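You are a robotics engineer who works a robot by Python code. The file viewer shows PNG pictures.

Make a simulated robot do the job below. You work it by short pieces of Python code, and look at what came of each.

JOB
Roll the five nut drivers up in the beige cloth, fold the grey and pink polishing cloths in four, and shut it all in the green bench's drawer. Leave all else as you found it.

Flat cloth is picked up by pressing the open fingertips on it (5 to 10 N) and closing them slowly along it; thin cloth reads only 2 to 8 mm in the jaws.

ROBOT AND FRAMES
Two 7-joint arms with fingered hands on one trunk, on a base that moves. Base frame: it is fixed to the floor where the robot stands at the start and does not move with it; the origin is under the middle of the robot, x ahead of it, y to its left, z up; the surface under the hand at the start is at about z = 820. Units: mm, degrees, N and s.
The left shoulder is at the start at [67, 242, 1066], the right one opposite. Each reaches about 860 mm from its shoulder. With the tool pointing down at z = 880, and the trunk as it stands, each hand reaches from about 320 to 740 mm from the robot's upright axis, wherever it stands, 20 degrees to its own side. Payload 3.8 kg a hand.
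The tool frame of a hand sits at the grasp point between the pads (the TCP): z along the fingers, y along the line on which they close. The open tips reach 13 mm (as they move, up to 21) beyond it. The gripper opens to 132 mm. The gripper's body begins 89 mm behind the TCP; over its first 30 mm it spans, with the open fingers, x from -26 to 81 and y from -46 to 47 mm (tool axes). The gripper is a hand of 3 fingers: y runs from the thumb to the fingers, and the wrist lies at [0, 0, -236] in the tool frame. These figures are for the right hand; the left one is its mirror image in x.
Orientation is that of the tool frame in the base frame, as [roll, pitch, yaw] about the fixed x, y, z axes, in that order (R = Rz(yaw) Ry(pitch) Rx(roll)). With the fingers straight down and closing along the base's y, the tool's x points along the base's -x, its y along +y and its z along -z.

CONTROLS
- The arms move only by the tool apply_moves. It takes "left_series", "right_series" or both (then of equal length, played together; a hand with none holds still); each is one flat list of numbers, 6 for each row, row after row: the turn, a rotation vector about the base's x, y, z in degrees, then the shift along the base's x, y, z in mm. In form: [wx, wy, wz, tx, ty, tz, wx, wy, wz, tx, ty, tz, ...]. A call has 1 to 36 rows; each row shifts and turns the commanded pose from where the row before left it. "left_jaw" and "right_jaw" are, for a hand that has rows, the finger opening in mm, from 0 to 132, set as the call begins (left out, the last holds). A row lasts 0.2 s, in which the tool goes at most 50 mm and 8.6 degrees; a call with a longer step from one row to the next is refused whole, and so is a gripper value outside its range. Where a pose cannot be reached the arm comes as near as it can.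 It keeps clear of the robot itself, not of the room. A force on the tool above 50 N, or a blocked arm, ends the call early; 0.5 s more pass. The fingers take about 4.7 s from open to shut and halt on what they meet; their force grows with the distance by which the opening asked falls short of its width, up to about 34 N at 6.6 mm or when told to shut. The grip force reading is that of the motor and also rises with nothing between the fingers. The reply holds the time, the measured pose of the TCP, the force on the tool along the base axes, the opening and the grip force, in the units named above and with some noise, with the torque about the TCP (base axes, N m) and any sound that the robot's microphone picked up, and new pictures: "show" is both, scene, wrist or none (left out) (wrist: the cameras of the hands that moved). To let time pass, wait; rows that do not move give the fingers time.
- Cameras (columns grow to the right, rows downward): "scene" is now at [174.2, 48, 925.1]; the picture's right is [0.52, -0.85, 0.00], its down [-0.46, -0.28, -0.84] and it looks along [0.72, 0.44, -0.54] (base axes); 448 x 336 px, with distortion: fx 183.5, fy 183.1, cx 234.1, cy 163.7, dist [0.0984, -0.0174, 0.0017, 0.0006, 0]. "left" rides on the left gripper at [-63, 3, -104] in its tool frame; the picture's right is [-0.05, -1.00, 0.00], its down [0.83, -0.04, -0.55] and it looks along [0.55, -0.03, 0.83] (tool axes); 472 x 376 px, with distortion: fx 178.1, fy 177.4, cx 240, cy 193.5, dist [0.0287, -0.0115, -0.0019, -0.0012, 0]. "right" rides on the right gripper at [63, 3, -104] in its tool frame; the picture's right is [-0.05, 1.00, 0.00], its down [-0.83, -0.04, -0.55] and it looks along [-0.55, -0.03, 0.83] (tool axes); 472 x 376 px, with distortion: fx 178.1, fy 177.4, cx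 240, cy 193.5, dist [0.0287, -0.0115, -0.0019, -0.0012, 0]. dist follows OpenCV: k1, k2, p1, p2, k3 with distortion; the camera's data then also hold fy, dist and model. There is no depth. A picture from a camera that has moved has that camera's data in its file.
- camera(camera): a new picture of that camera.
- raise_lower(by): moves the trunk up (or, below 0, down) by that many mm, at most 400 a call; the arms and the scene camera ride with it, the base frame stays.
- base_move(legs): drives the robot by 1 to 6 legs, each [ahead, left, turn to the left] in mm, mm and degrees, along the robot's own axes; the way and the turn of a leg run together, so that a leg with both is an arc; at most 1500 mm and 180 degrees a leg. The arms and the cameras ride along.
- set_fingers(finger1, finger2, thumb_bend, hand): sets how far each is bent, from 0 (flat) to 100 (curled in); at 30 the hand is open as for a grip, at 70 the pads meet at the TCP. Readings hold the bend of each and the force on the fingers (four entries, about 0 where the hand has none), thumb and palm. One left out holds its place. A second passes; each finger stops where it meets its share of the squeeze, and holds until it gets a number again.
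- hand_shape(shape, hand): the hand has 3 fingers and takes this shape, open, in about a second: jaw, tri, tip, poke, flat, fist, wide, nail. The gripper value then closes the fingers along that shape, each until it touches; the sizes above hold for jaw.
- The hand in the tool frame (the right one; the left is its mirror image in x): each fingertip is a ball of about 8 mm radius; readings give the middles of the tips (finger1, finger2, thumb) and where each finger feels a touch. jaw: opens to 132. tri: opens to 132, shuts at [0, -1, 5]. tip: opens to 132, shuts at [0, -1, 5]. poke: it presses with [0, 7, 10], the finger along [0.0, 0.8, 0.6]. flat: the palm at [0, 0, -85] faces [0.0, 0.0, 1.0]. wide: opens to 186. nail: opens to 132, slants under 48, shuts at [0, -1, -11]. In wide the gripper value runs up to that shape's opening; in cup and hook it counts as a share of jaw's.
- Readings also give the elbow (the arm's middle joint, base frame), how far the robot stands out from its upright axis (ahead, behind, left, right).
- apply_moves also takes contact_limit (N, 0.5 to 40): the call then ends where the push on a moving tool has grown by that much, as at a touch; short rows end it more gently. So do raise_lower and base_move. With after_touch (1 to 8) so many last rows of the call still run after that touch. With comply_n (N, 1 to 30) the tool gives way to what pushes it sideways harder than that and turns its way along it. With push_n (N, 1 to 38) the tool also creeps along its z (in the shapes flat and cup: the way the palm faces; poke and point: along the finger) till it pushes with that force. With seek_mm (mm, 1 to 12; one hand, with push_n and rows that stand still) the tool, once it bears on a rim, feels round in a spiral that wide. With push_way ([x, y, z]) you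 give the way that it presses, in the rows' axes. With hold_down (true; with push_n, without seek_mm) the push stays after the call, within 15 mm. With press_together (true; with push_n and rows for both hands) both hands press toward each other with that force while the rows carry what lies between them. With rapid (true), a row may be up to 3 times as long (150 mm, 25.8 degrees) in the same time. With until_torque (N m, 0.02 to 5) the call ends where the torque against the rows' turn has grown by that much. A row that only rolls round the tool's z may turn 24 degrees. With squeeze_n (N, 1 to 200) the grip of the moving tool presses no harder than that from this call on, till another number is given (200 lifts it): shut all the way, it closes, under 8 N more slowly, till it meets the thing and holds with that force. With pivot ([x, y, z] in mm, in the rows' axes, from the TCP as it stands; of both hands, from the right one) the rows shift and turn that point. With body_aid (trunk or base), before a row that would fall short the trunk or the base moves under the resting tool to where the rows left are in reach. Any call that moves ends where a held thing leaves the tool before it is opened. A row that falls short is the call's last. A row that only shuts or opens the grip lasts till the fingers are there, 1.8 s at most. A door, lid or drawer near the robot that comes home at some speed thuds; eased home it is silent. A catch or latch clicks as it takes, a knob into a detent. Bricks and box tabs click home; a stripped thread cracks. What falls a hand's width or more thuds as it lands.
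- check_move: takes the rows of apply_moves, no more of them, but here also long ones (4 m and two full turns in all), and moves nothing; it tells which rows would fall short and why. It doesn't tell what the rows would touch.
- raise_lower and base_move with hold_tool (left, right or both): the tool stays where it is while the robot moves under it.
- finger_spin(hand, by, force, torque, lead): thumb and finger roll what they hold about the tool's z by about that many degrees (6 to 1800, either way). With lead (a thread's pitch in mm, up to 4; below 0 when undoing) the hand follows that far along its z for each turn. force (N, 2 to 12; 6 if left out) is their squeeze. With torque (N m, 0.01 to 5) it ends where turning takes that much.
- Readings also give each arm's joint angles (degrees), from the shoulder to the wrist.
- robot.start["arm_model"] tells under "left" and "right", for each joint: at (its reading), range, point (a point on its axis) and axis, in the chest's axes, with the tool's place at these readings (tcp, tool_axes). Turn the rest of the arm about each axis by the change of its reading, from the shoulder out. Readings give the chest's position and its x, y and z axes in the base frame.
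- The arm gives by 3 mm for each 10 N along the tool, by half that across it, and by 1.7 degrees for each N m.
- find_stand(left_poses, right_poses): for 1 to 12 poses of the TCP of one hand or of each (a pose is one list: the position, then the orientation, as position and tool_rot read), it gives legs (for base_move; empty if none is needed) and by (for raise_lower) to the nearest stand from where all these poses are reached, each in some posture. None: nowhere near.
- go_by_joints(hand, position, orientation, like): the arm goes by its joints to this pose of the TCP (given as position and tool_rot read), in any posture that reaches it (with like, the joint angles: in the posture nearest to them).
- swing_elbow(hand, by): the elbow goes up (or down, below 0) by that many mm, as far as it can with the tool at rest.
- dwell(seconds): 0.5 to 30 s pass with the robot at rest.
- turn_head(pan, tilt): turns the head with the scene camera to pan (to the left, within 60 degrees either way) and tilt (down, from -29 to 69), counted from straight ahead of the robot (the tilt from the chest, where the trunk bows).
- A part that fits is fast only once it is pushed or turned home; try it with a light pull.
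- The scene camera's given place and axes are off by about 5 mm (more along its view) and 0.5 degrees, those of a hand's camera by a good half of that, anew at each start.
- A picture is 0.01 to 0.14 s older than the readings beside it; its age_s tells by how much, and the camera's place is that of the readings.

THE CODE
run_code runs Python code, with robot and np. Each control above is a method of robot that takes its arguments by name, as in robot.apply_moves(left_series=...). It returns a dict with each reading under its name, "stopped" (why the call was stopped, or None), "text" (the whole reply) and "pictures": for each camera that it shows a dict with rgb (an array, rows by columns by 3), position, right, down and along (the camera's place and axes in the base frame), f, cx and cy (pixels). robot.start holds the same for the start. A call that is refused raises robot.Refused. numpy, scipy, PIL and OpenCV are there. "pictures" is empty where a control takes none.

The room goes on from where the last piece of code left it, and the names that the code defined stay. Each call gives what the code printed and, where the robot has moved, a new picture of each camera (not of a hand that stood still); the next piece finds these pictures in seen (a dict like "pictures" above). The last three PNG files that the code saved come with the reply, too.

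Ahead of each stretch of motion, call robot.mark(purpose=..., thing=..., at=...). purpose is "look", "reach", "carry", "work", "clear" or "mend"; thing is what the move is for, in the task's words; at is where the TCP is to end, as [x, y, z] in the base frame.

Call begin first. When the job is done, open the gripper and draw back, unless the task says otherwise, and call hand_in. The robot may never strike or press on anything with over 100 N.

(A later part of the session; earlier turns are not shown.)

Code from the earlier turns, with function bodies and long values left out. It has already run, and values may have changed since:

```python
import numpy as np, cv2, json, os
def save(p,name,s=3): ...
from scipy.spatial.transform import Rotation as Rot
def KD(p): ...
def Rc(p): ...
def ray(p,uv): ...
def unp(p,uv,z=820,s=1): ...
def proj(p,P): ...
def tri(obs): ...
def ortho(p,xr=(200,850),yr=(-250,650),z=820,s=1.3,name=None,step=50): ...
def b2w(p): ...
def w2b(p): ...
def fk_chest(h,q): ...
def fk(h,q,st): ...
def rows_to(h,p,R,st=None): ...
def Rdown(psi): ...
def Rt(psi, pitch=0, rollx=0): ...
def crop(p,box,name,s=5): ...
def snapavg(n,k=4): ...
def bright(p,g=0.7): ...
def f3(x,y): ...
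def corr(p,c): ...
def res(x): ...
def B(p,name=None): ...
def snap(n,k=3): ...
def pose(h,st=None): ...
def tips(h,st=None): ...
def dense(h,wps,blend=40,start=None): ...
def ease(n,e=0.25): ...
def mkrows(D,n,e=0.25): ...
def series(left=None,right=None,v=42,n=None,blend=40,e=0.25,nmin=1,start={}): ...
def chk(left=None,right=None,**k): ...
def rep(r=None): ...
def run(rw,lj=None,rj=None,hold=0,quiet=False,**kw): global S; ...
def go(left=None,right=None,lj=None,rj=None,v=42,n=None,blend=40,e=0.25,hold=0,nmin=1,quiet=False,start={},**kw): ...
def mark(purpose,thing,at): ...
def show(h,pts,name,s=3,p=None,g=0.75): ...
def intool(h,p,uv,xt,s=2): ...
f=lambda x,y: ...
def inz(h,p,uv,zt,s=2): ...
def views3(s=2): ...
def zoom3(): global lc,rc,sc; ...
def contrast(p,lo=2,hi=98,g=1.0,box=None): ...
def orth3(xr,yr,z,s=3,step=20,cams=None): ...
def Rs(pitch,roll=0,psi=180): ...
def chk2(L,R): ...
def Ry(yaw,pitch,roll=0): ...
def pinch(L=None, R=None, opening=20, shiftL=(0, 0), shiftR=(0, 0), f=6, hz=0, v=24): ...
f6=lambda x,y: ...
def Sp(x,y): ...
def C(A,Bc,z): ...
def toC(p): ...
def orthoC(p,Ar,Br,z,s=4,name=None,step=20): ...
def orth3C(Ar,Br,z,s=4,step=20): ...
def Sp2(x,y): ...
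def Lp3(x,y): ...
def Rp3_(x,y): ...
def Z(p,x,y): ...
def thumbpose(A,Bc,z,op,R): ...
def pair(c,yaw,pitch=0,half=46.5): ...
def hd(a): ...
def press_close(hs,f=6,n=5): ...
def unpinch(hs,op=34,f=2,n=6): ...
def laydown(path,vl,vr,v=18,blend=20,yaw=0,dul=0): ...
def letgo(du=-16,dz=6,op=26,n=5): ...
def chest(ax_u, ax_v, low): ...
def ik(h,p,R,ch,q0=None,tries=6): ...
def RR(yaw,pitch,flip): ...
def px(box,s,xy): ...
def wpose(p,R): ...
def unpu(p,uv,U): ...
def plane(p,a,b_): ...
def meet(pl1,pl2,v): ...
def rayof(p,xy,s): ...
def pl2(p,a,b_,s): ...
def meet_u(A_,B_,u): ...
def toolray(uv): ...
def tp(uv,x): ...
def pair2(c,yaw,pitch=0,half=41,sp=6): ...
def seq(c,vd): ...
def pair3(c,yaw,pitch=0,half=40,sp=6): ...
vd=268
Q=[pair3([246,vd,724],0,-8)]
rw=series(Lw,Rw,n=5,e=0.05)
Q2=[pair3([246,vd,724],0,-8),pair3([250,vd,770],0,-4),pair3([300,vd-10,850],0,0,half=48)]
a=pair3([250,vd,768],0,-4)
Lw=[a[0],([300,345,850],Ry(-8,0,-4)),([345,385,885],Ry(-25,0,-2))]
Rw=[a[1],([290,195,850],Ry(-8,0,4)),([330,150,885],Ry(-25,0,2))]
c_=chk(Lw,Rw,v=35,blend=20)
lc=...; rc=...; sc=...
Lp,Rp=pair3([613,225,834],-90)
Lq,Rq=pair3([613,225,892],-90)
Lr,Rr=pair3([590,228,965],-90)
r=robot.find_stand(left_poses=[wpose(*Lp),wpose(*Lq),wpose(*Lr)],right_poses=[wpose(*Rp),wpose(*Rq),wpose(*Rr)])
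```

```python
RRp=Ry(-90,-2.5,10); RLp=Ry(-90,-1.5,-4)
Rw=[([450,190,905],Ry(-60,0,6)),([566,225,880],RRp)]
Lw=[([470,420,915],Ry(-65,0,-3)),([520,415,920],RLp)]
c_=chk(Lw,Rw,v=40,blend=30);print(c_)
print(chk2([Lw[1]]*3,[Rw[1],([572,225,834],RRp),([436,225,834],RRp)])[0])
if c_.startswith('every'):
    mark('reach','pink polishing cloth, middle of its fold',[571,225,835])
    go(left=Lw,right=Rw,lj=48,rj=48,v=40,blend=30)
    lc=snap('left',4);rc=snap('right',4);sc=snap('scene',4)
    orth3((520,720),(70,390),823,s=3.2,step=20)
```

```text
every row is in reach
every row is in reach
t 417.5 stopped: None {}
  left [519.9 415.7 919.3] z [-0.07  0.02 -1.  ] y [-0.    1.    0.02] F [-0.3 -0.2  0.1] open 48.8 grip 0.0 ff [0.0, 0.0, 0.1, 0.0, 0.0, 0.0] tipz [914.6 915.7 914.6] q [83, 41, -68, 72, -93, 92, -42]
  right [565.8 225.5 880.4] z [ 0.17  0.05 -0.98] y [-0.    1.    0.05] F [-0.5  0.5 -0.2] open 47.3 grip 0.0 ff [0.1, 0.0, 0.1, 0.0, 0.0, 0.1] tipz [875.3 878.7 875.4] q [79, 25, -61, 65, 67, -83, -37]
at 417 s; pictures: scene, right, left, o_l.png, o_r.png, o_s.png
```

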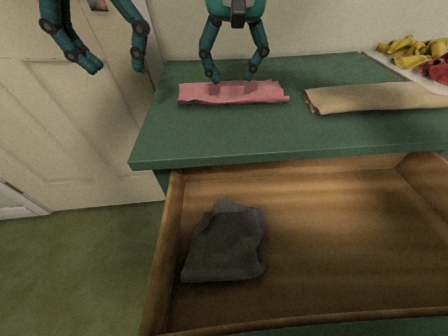

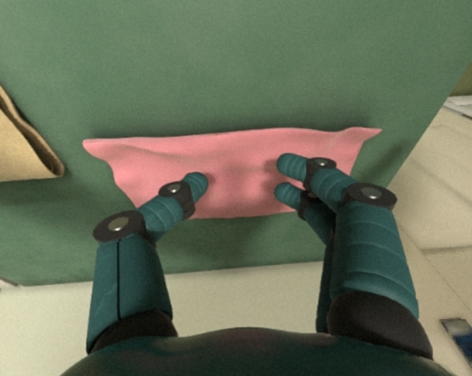

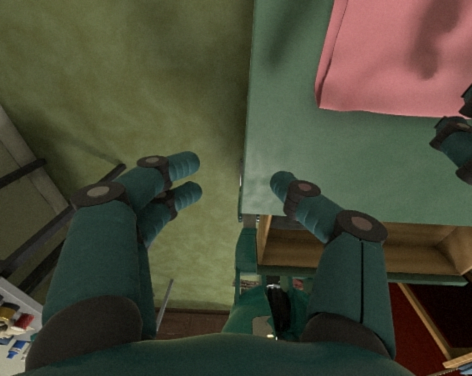

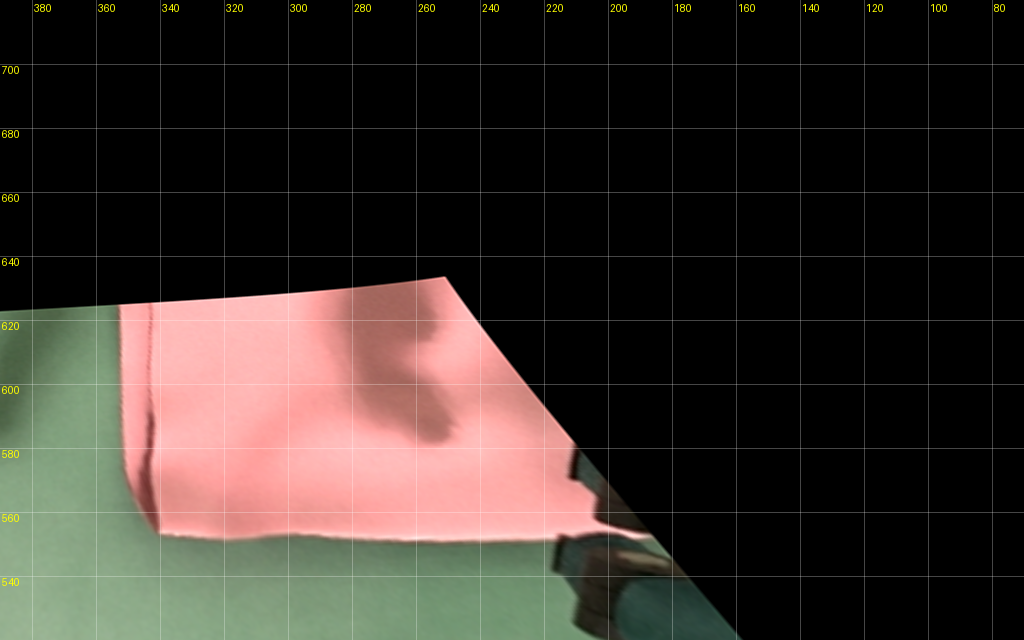

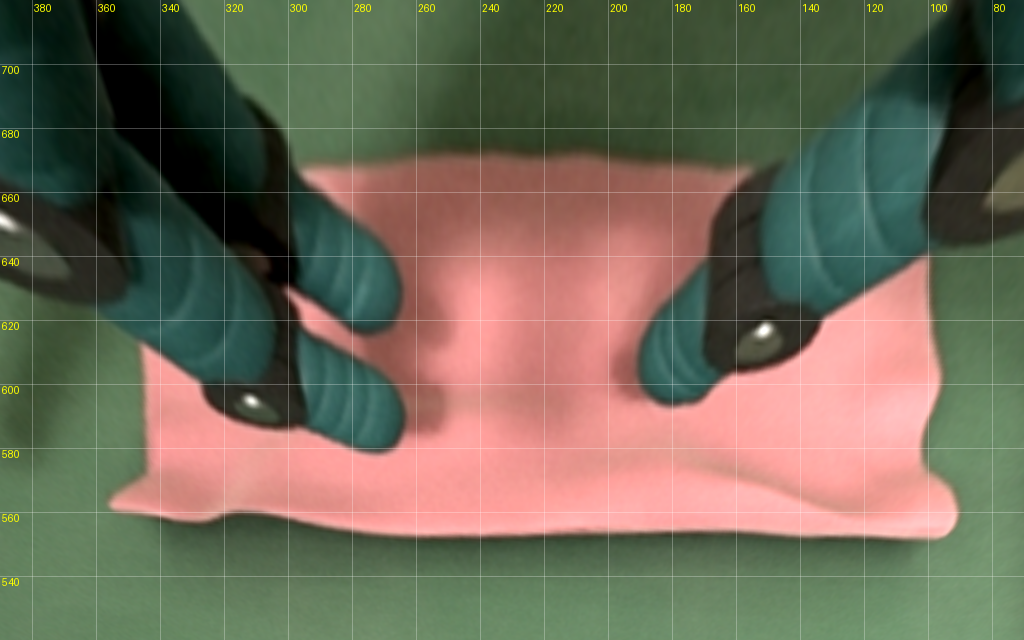

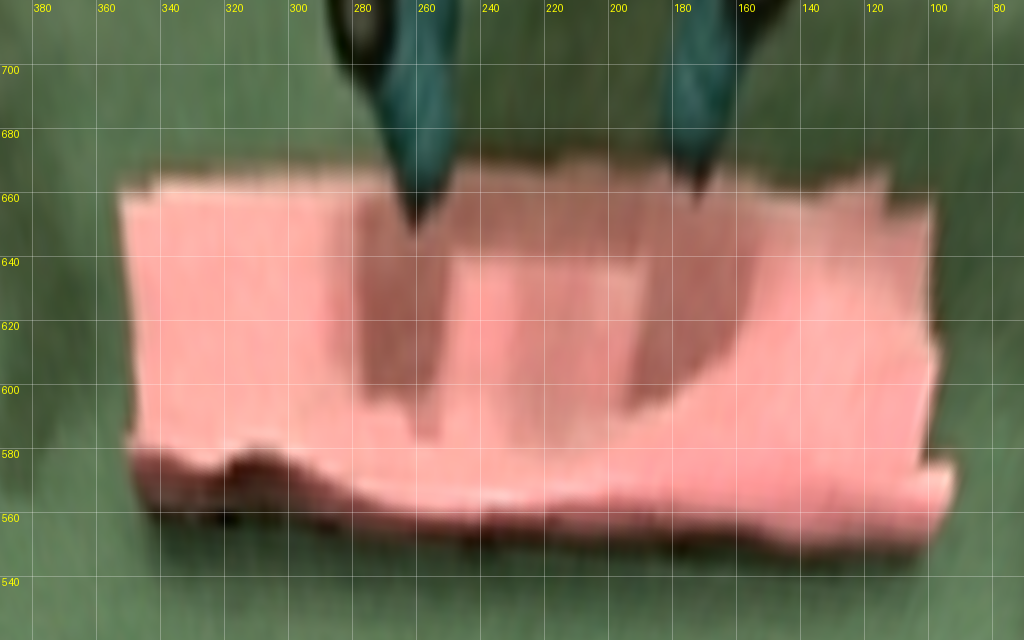

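```python
go(right=[([568,223.5,841],RRp)],v=16,quiet=True)
run({'right':np.zeros((4,6))},push_n=4)
mark('carry','pink polishing cloth, slide it nearer',[434,224,834])
steps=[3,7,11,14,16,16,16,16,14,11,7,3];print(sum(steps))
rows=np.array([np.r_[0,0,0,b2w(np.array([-s,0,0.]))] for s in steps])
run({'right':rows},push_n=4,push_way=[0,0,-1])
lc=snap('left',4);rc=snap('right',4);sc=snap('scene',4)
orth3((380,580),(70,390),823,s=3.2,step=20)
```

```text
t 419.8 stopped: None {}
  left [519.9 415.5 919.4] z [-0.07  0.02 -1.  ] y [0.01 1.   0.02] F [-0.5 -0.   0.4] open 48.8 grip 0.0 ff [0.1, 0.1, 0.0, 0.0, 0.1, 0.0] tipz [914.7 915.8 914.7] q [83, 41, -68, 72, -93, 92, -43]
  right [569.3 223.2 833.9] z [ 0.17  0.04 -0.98] y [0.01 1.   0.04] F [-0.4  0.4 -0.1] open 47.3 grip 0.1 ff [0.0, 0.1, 0.0, 0.0, 0.1, 0.0] tipz [828.5 831.9 829.2] q [76, 22, -63, 60, 64, -78, -38]
134
t 422.7 stopped: None {}
  left [519.8 415.6 919.5] z [-0.07  0.02 -1.  ] y [0.01 1.   0.02] F [-0.5  0.   0.5] open 48.8 grip 0.1 ff [0.0, 0.0, 0.0, 0.0, 0.1, 0.0] tipz [914.8 915.9 914.8] q [83, 41, -68, 72, -93, 92, -43]
  right [436.2 223.1 833.9] z [ 0.18  0.04 -0.98] y [0.   1.   0.04] F [1.1 0.1 4.3] open 47.3 grip 0.0 ff [0.0, 0.0, 0.1, 0.0, 0.0, 0.0] tipz [828.4 831.9 829.3] q [67, 32, -65, 99, 58, -88, -14]
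at 423 s; pictures: scene, right, o_l.png, o_r.png, o_s.png
```

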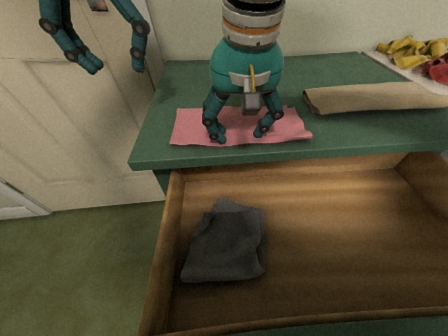

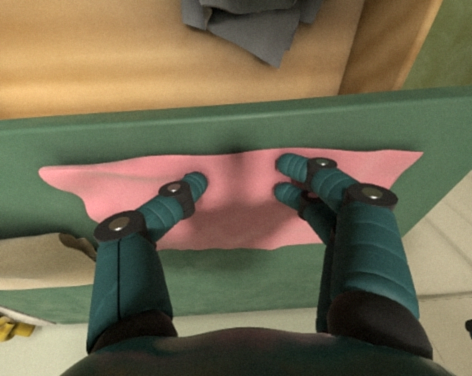

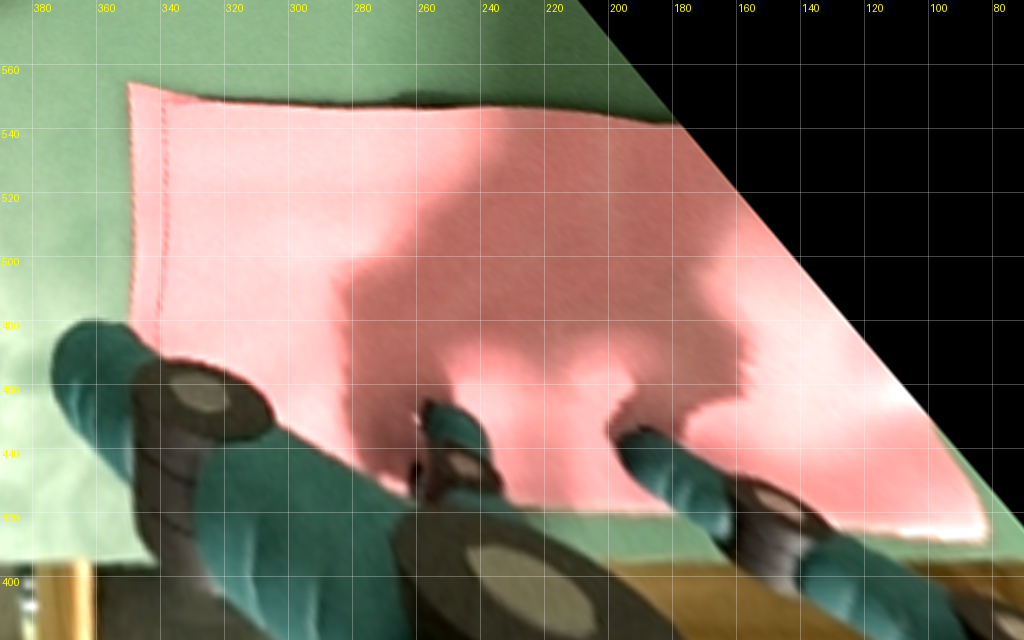

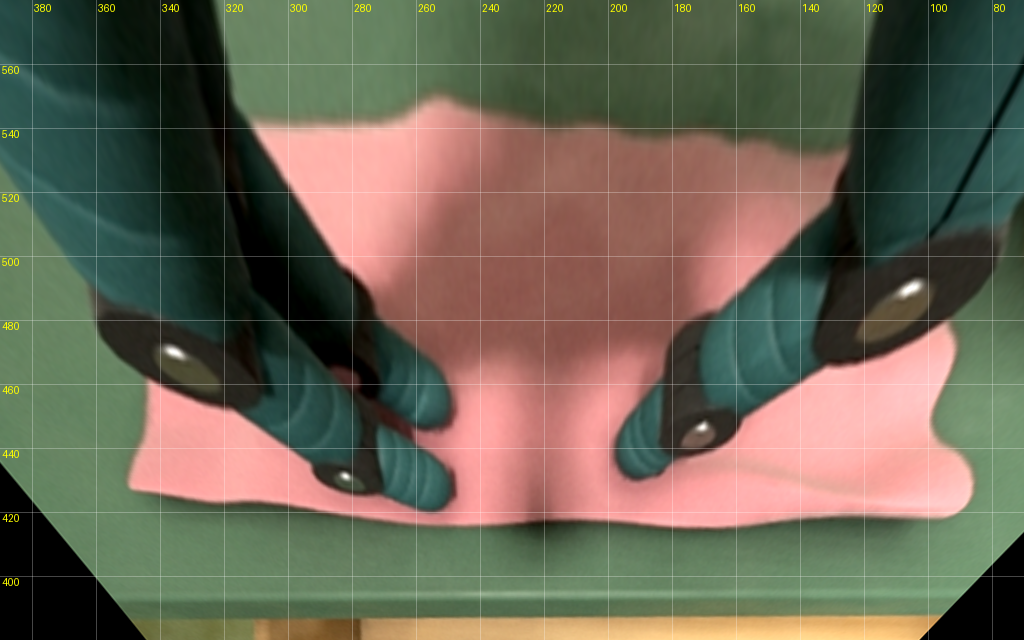

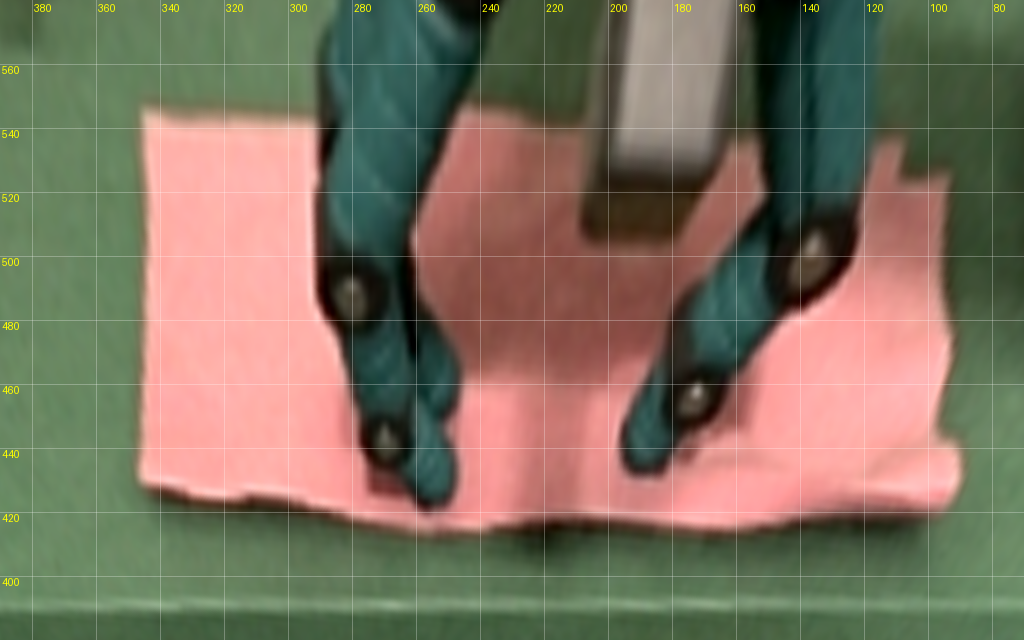

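```python
Lw=[([520,260,900],RLp),([514,223,875],RLp),([512,222,840],RLp)]
c_=chk(Lw,None,v=30,blend=20);print(c_)
if c_.startswith('every'):
    mark('reach','pink polishing cloth, middle line at the open edge',[512,222,834])
    go(left=Lw,v=30,blend=20)
    run({'left':np.zeros((5,6)),'right':np.zeros((5,6))},push_n=6.5)
    lc=snap('left',4);rc=snap('right',4);sc=snap('scene',4)
    crop(bright(lc,.7),(20,90,450,300),'l.png',3);crop(bright(rc,.8),(20,90,450,300),'r.png',3)
```

```text
every row is in reach
t 425.2 stopped: None {}
  left [512.2 221.5 840. ] z [-0.07  0.03 -1.  ] y [-0.    1.    0.03] F [-0.1 -0.1  0.7] open 48.8 grip 0.1 ff [0.0, 0.0, 0.0, 0.0, 0.0, 0.0] tipz [835.5 836.8 835. ] q [87, 6, -74, 39, -97, 85, -41]
  right [435.3 223.3 834. ] z [ 0.18  0.04 -0.98] y [0.   1.   0.04] F [1.  0.6 4.2] open 47.7 grip 0.0 ff [0.0, 0.0, 0.0, 0.0, 0.0, 0.0] tipz [828.5 832.  829.4] q [67, 32, -65, 99, 58, -88, -14]
t 426.7 stopped: None {}
  left [511.8 221.3 832.8] z [-0.07  0.02 -1.  ] y [-0.    1.    0.02] F [-0.5  0.5  8.3] open 48.0 grip 0.0 ff [0.0, 0.0, 0.0, 0.0, 0.0, 0.0] tipz [828.1 829.2 827.3] q [86, 6, -74, 39, -97, 84, -41]
  right [435.4 223.2 833.6] z [ 0.18  0.04 -0.98] y [0.   1.   0.04] F [ 1.  -0.6  7. ] open 48.1 grip 0.0 ff [0.1, 0.1, 0.0, 0.1, 0.0, 0.0] tipz [828.  831.6 829. ] q [67, 32, -65, 99, 58, -88, -14]
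at 427 s; pictures: scene, left, l.png, r.png
```

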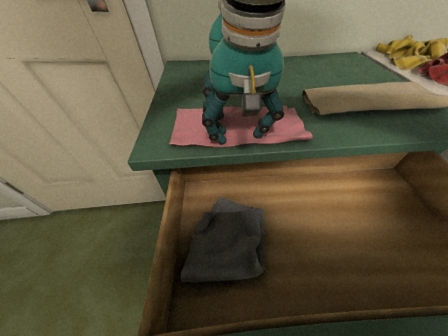

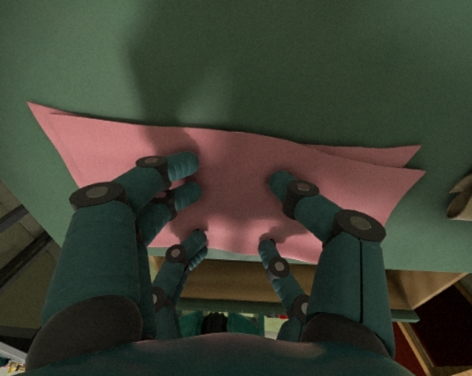

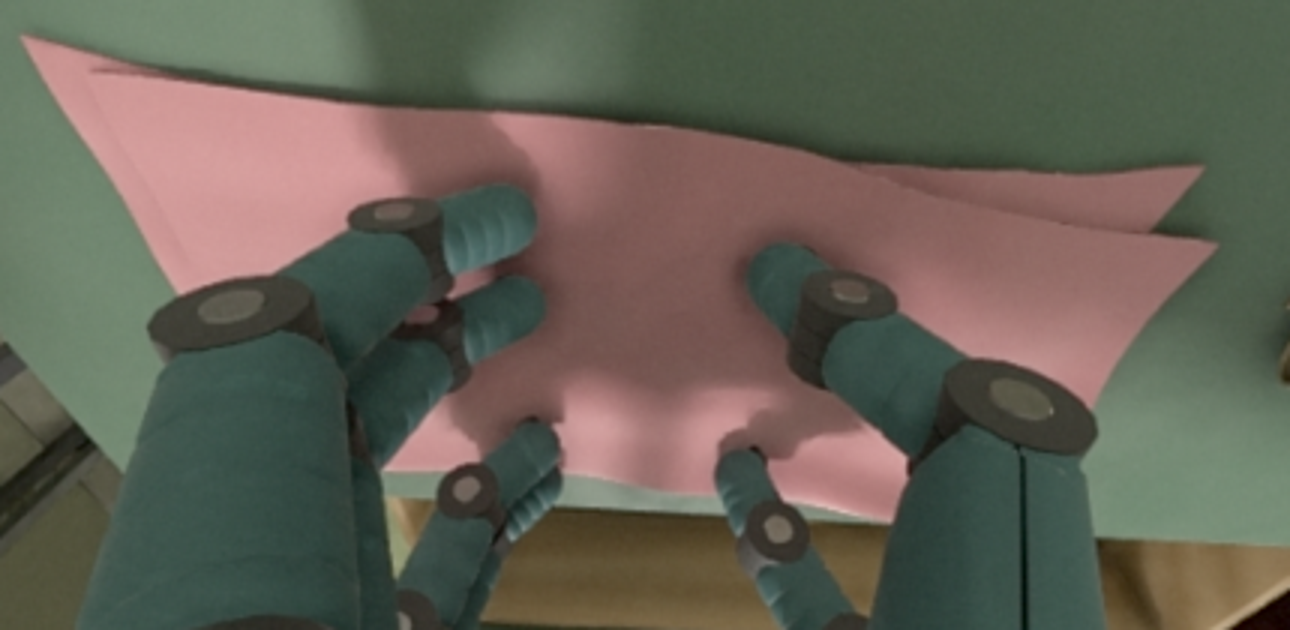

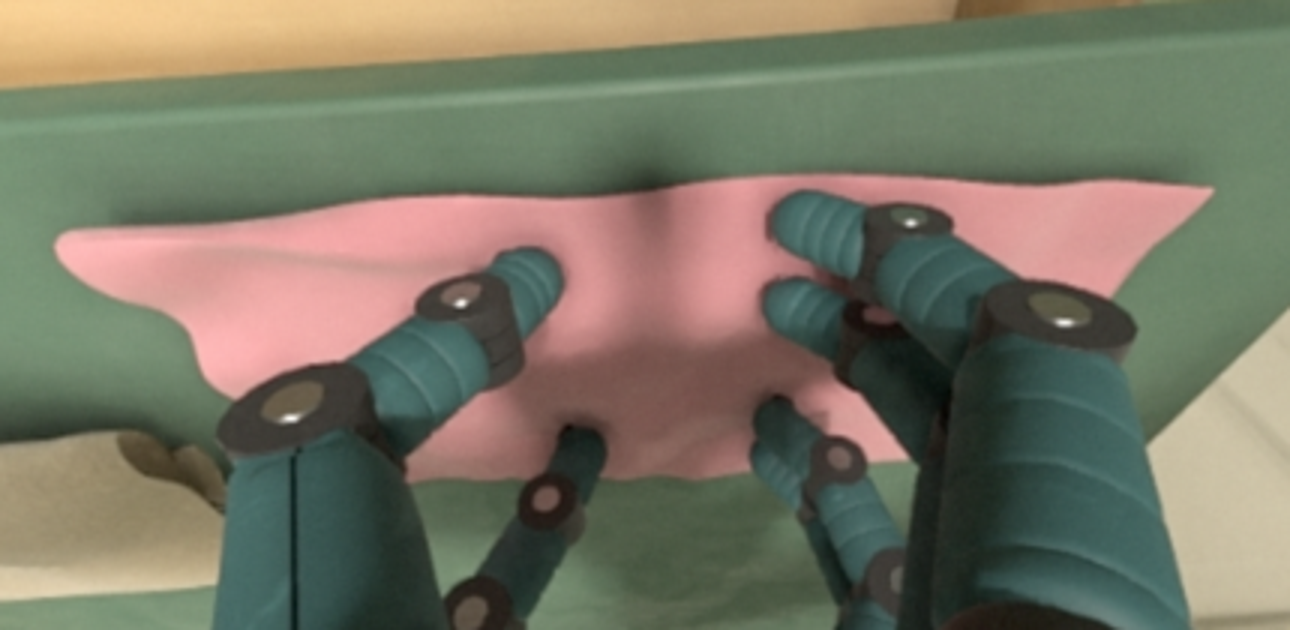

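```python
mark('work','pink polishing cloth, pinch the middle line',[435,223,834])
run({'left':np.zeros((11,6)),'right':np.zeros((11,6))},lj=0,rj=0,push_n=6.5,squeeze_n=12)
for h in('left','right'):
    p,R=pose(h); print(((tips(h)-p)@R).round(1).tolist())
lc=snap('left',4);rc=snap('right',4);sc=snap('scene',4)
crop(bright(lc,.7),(20,90,450,300),'l.png',3);crop(bright(rc,.8),(20,90,450,300),'r.png',3);crop(bright(sc,.6),(140,40,340,180),'s.png',6)
```

```text
t 432.2 stopped: None {}
  left [511.1 222.  833.2] z [-0.07  0.03 -1.  ] y [-0.    1.    0.03] F [-1.2  1.   7.5] open 0.3 grip 11.7 ff [0.0, 0.1, 0.0, 0.1, 0.0, 0.0] tipz [827.9 828.4 829.2] q [86, 6, -74, 39, -97, 84, -41]
  right [435.8 224.6 834.9] z [ 0.18  0.05 -0.98] y [0.   1.   0.05] F [1.8 1.5 5.4] open 0.0 grip 11.9 ff [0.0, 0.1, 0.0, 0.0, 0.0, 0.0] tipz [828.2 830.3 829.4] q [67, 32, -65, 99, 58, -88, -14]
[[-11.4, 8.0, 4.8], [11.8, 6.2, 5.8], [-0.0, -10.3, 3.7]]
[[12.7, 9.1, 4.9], [-11.7, 4.7, 7.0], [0.0, -11.7, 5.0]]
at 432 s; pictures: scene, right, left, l.png, r.png, s.png
```

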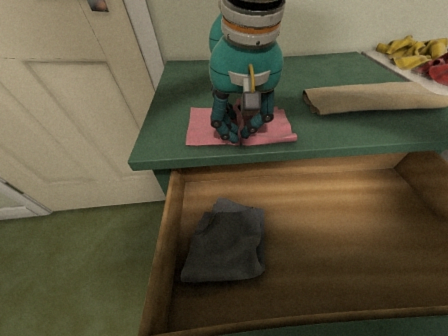

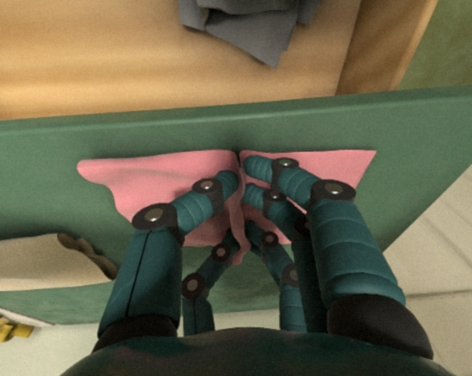

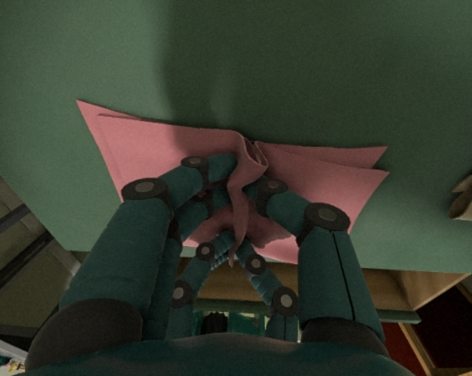

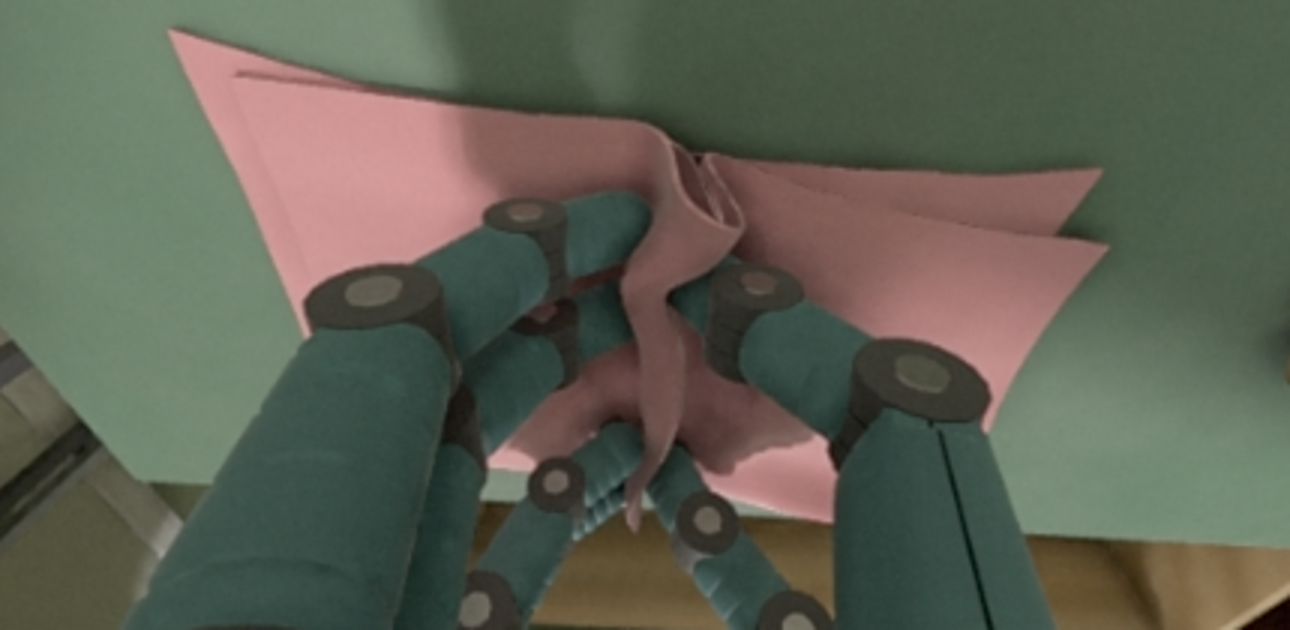

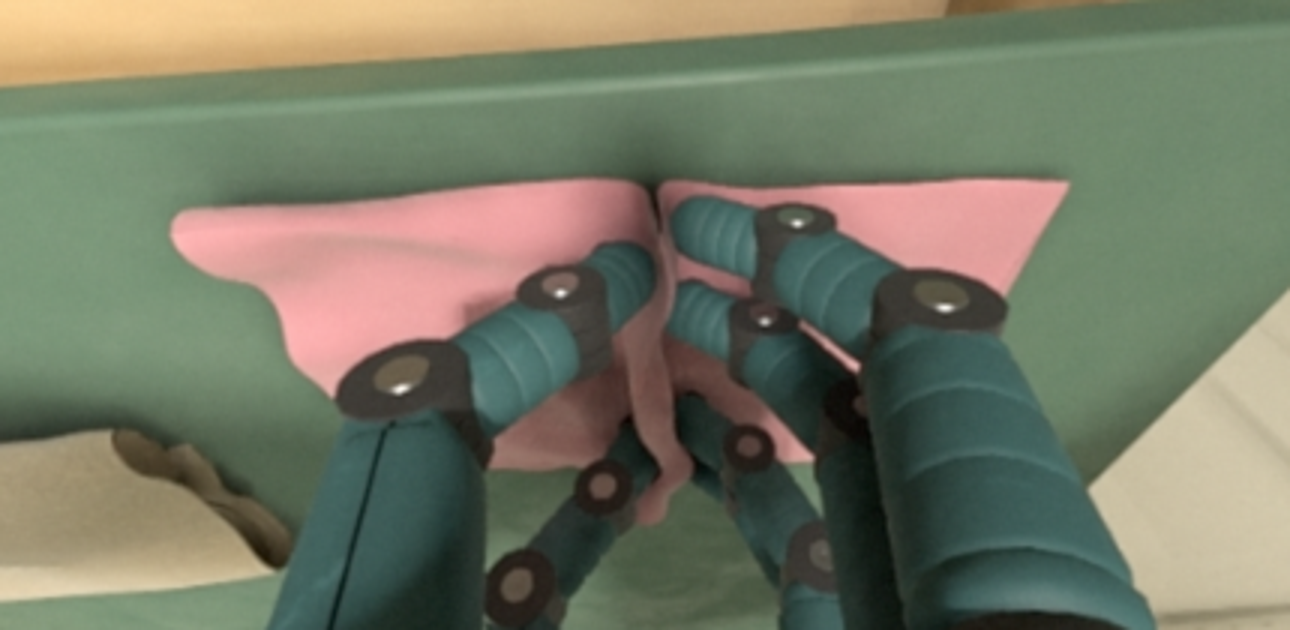

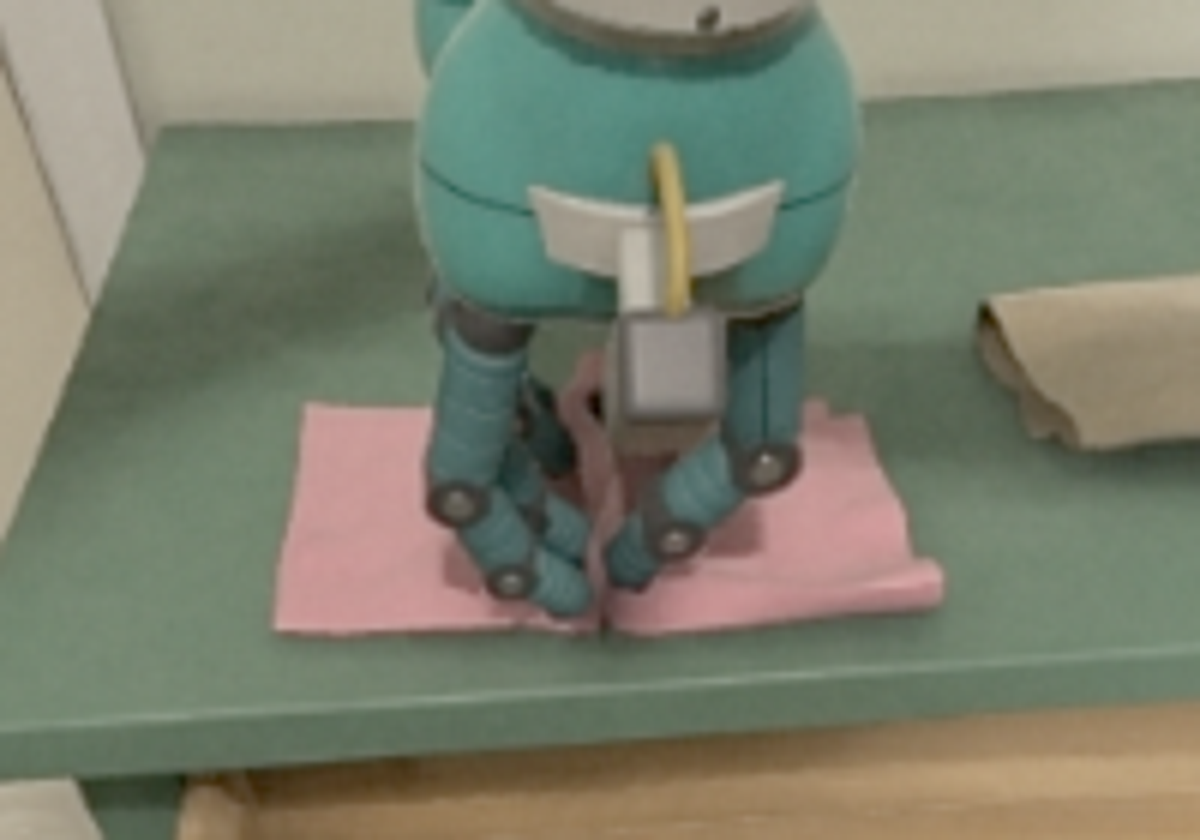

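```python
bx=(20,90)
for nm,xy,z in (('L lower',(168,29),819),('L top',(236,75),821),('R lower',(1103,168),819),('R top',(1110,246),821)): print(nm,unp(lc,px(bx,3,xy),z)[0].round(1))
for nm,xy,z in (('fold L',(1070,181),824),('fold R',(172,228),828)): print(nm,unp(rc,px(bx,3,xy),z)[0].round(1))
print(tips('left').mean(0),tips('right').mean(0))
ortho(contrast(lc,g=.9),(380,580),(70,390),z=821,s=3.2,name='o_l.png',step=20);ortho(contrast(rc,g=.9),(380,580),(70,390),z=823,s=3.2,name='o_r.png',step=20)
```

```text
L lower [554.8 316.2 819. ]
L top [547.9 305.2 821. ]
R lower [540.9 128.7 819. ]
R top [523.8 118.7 821. ]
fold L [423.  317.7 824. ]
fold R [416.2 122.6 828. ]
[510.6  223.4  828.49] [436.51 225.58 829.34]
at 432 s; pictures: o_l.png, o_r.png
```

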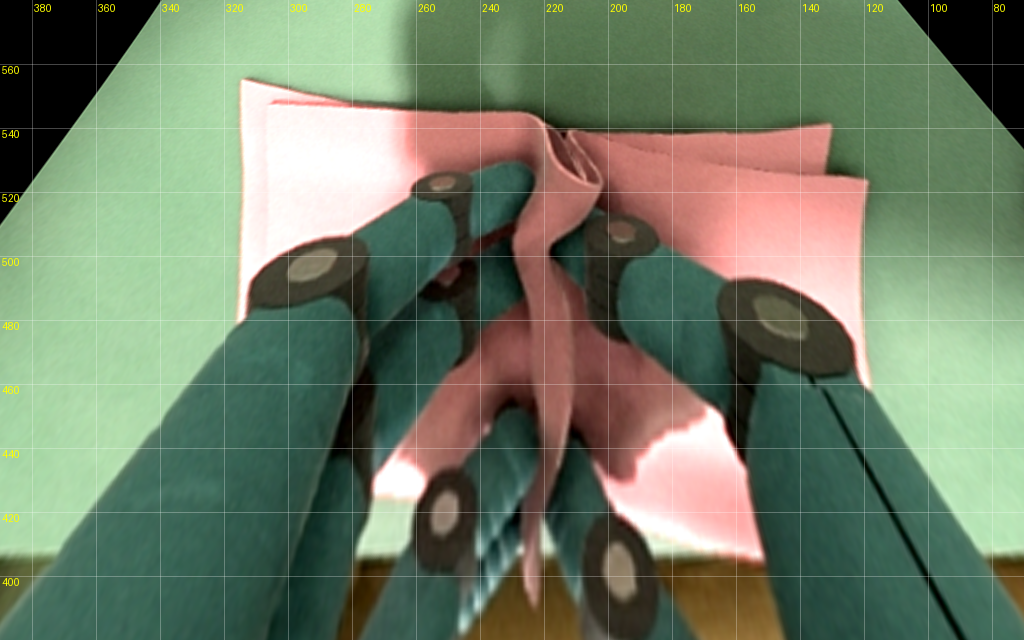

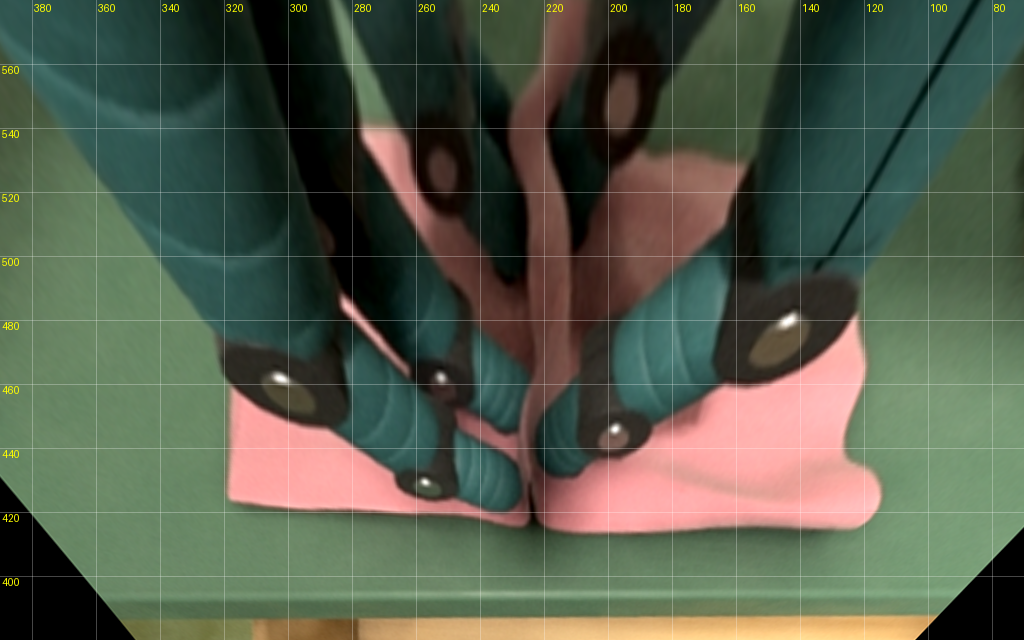

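```python
(pl0,Rl0),(pr0,Rr0)=pose('left'),pose('right')
c0=(pl0+pr0)/2; Z90=Rot.from_euler('z',90,degrees=True).as_matrix()
relL=(Z90@(pl0-c0),Z90@Rl0); relR=(Z90@(pr0-c0),Z90@Rr0)
relL=(np.array([0,38.,0.6]),Ry(0,0,-5.5)); relR=(np.array([0,-38.,-0.6]),Ry(0,0,8.5))
def pairR(c,yaw,pitch=0):
    M=Rot.from_euler('z',yaw,degrees=True).as_matrix()@Rot.from_euler('y',-pitch,degrees=True).as_matrix()
    return (np.array(c,float)+M@relL[0],M@relL[1]),(np.array(c,float)+M@relR[0],M@relR[1])
vd=112
Q=[pairR([472,223,885],-90),pairR([462,215,950],-86),pairR([400,170,952],-45),pairR([300,vd,935],0,-6),pairR([245,vd,868],0,-18),pairR([224,vd,815],0,-25),pairR([256,vd,792],0,-22),pairR([303,vd,721],0,-8),pairR([316,vd,724],0,8),pairR([316,vd,800],0,0)]
print(chk2([q[0] for q in Q],[q[1] for q in Q])[0])
Lw=[q[0] for q in Q[:2]];Rw=[q[1] for q in Q[:2]]
c_=chk(Lw,Rw,v=18); print(c_)
if c_.startswith('every'):
    mark('work','pink polishing cloth, second fold: lift by the middle line',list(Rw[-1][0]))
    go(left=Lw,right=Rw,v=18)
    lc=snap('left',4);rc=snap('right',4);sc=snap('scene',4)
    crop(bright(lc,.7),(120,90,360,330),'l.png',4);crop(bright(rc,.8),(120,90,360,330),'r.png',4);crop(bright(sc,.6),(140,0,340,180),'s.png',6)
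```

```text
every row is in reach
every row is in reach
t 434.2 stopped: None {}
  left [499.8 217.  948.1] z [-0.09 -0.01 -1.  ] y [-0.07  1.    0.  ] F [-2.6 -0.9 -0.7] open 0.0 grip 11.8 ff [0.1, 0.1, 0.0, 0.0, 0.0, 0.0] tipz [942.2 943.3 944.4] q [94, 15, -69, 53, -91, 94, -30]
  right [423.7 211.1 946.4] z [ 0.14  0.01 -0.99] y [-0.07  1.   -0.  ] F [2.3 0.8 0.2] open 0.0 grip 11.8 ff [0.1, 0.0, 0.1, 0.0, 0.0, 0.1] tipz [939.7 941.1 941.5] q [76, 36, -57, 105, 71, -100, -16]
at 436 s; pictures: scene, right, left, l.png, r.png, s.png
```

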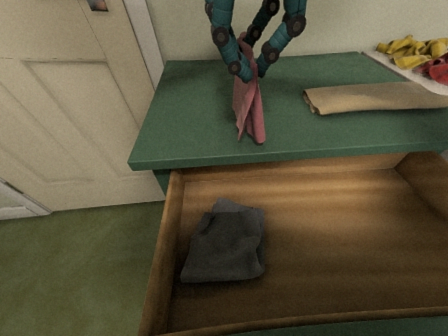

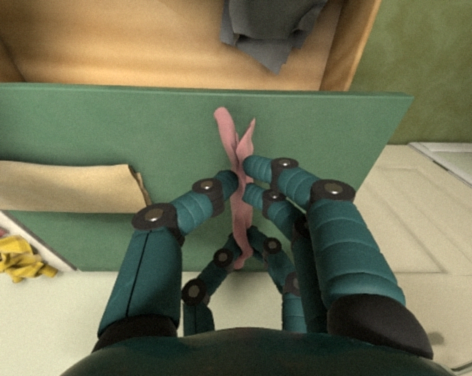

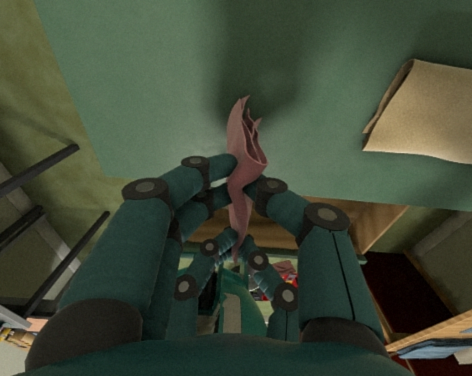

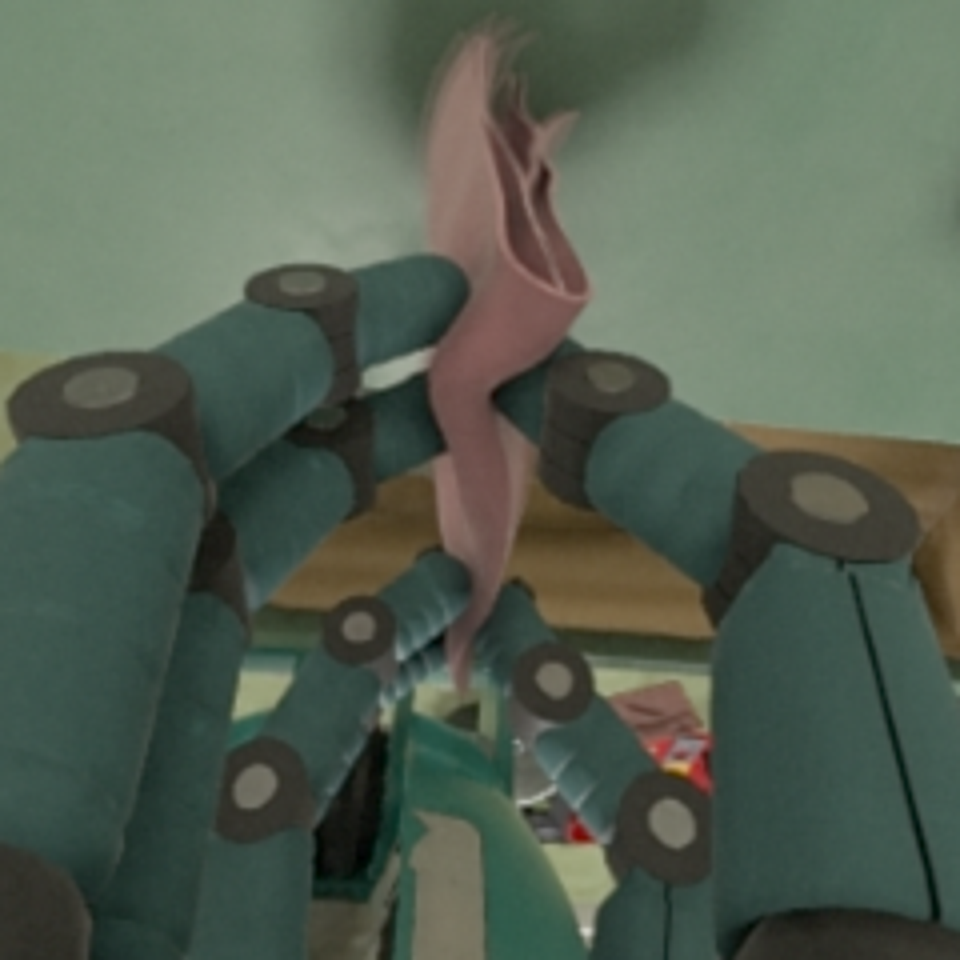

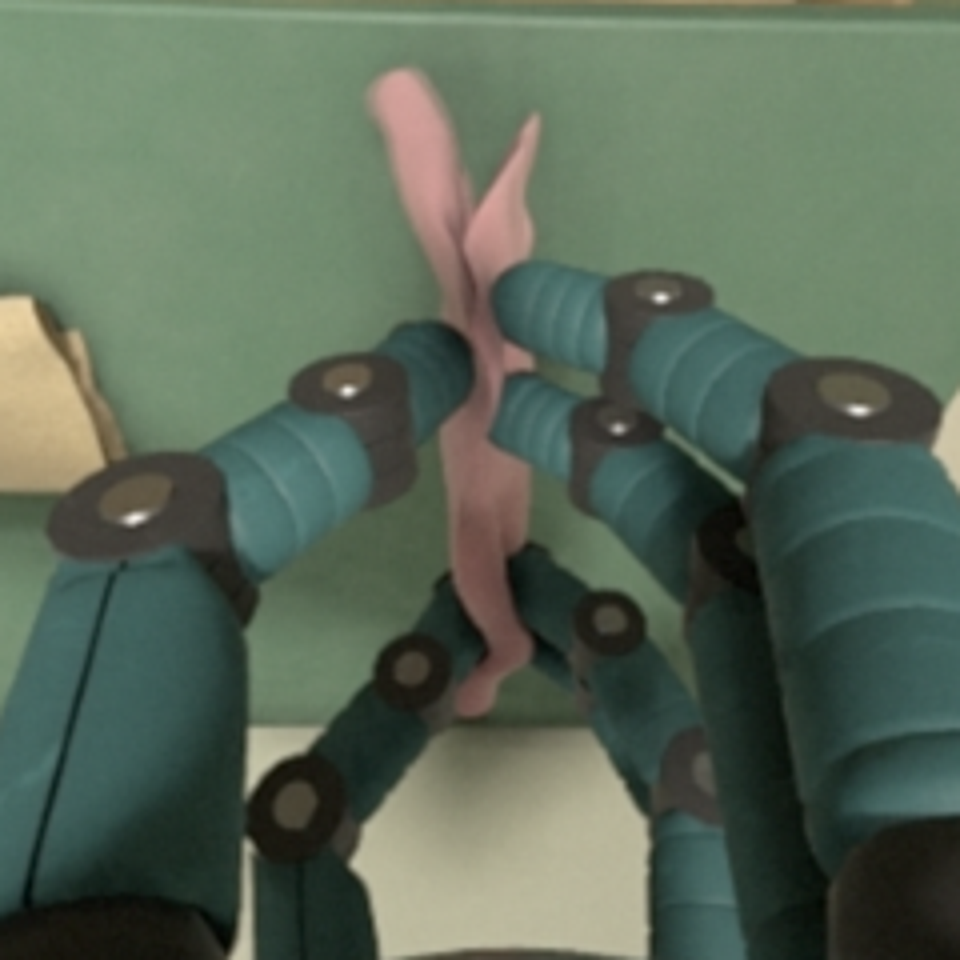

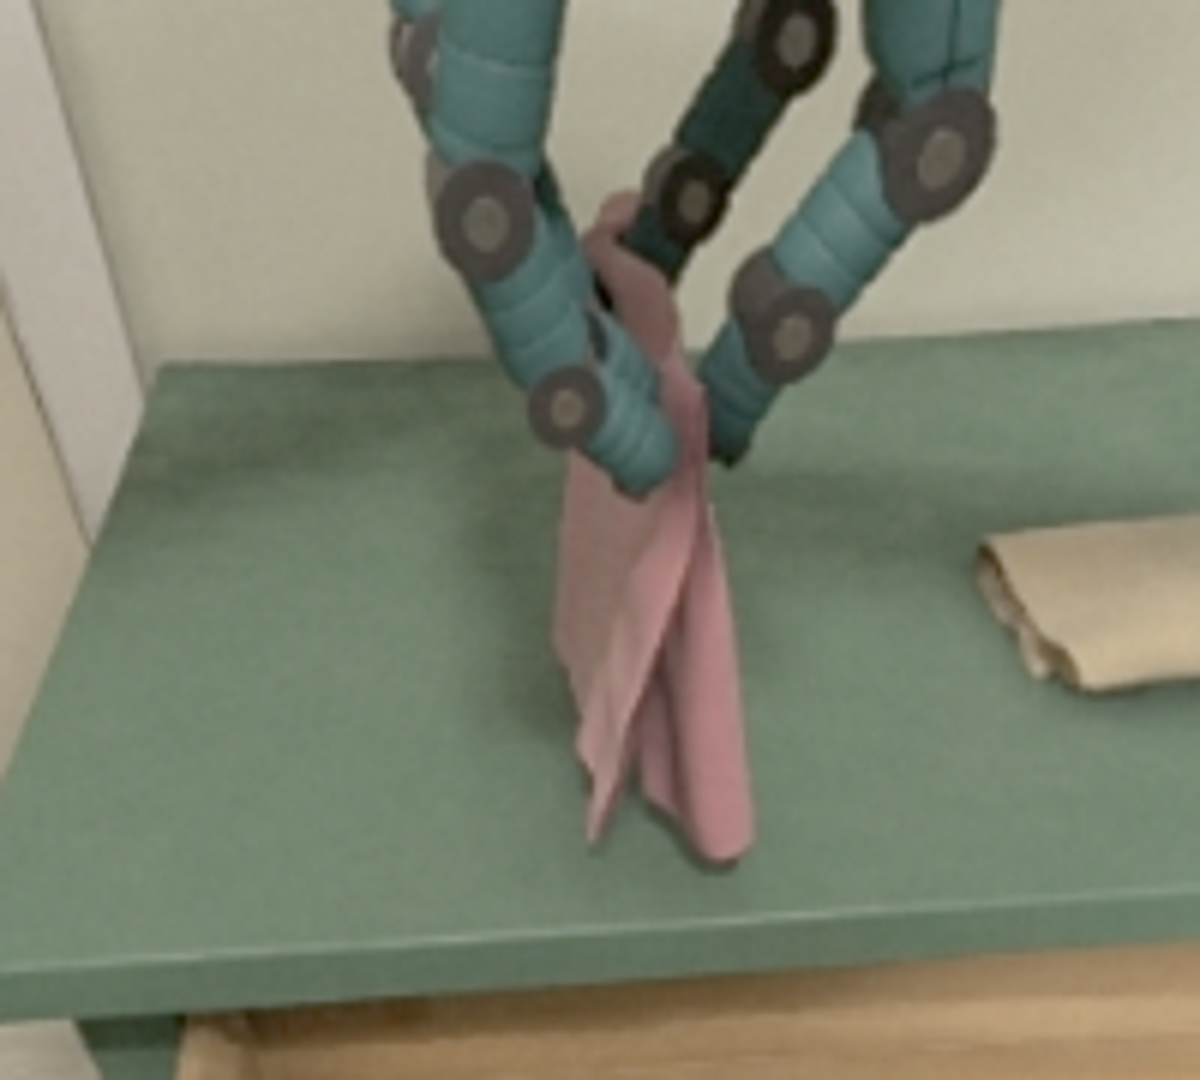

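```python
relL=(np.array([0,37.2,0.6]),Ry(0,0,-5.5)); relR=(np.array([0,-37.2,-0.6]),Ry(0,0,8.5))
vd=116
Q=[pairR([436,196,951],-66),pairR([402,172,951],-44),pairR([360,146,946],-22,-2),pairR([305,vd+4,925],-2,-7),pairR([250,vd,866],0,-18),pairR([230,vd,834],0,-24)]
Lw=[q[0] for q in Q];Rw=[q[1] for q in Q]
rw=series(Lw,Rw,v=26,blend=15);print(len(rw['left']))
pl_=pose('left')[0]+np.cumsum([w2b(r[3:]) for r in rw['left']],0);pr_=pose('right')[0]+np.cumsum([w2b(r[3:]) for r in rw['right']],0)
d_=np.linalg.norm(pl_-pr_,axis=1);print(d_.round(1))
c_=chk(Lw,Rw,v=26,blend=15);print(c_)
if c_.startswith('every') and d_.max()<77.5 and d_.min()>70:
    mark('carry','pink polishing cloth, into the drawer',list(Rw[-1][0]))
    go(left=Lw,right=Rw,v=26,blend=15)
    lc=snap('left',4);rc=snap('right',4);sc=snap('scene',4)
    save(bright(lc,.6),'l.png',2);save(bright(rc,.7),'r.png',2);save(bright(sc,.55),'s.png',3)
```

```text
26
[75.8 75.2 74.7 74.3 74.1 74.4 73.9 73.3 73.2 73.6 74.2 73.3 73.  73.1 73.9 73.6 73.1 73.1 73.6 74.3 74.4 74.4 74.4 74.4 74.4 74.4]
every row is in reach
t 441.7 stopped: None {}
  left [230.7 153.2 833.9] z [-0.4  -0.1  -0.91] y [-0.91 -0.    0.4 ] F [-0.8 -2.4  0.2] open 0.0 grip 11.8 ff [0.1, 0.0, 0.0, 0.0, 0.1, 0.0] tipz [831.8 831.3 826.4] q [73, 13, -74, 92, -91, 84, 91]
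  right [229.5  78.7 832.7] z [-0.4   0.15 -0.9 ] y [-0.91  0.    0.4 ] F [-0.3  2.5  0.2] open 0.0 grip 12.0 ff [0.1, 0.1, 0.0, 0.0, 0.0, 0.0] tipz [830.3 829.8 825.7] q [49, 62, -60, 123, 91, -87, -111]
at 442 s; pictures: scene, right, left, l.png, r.png, s.png
```

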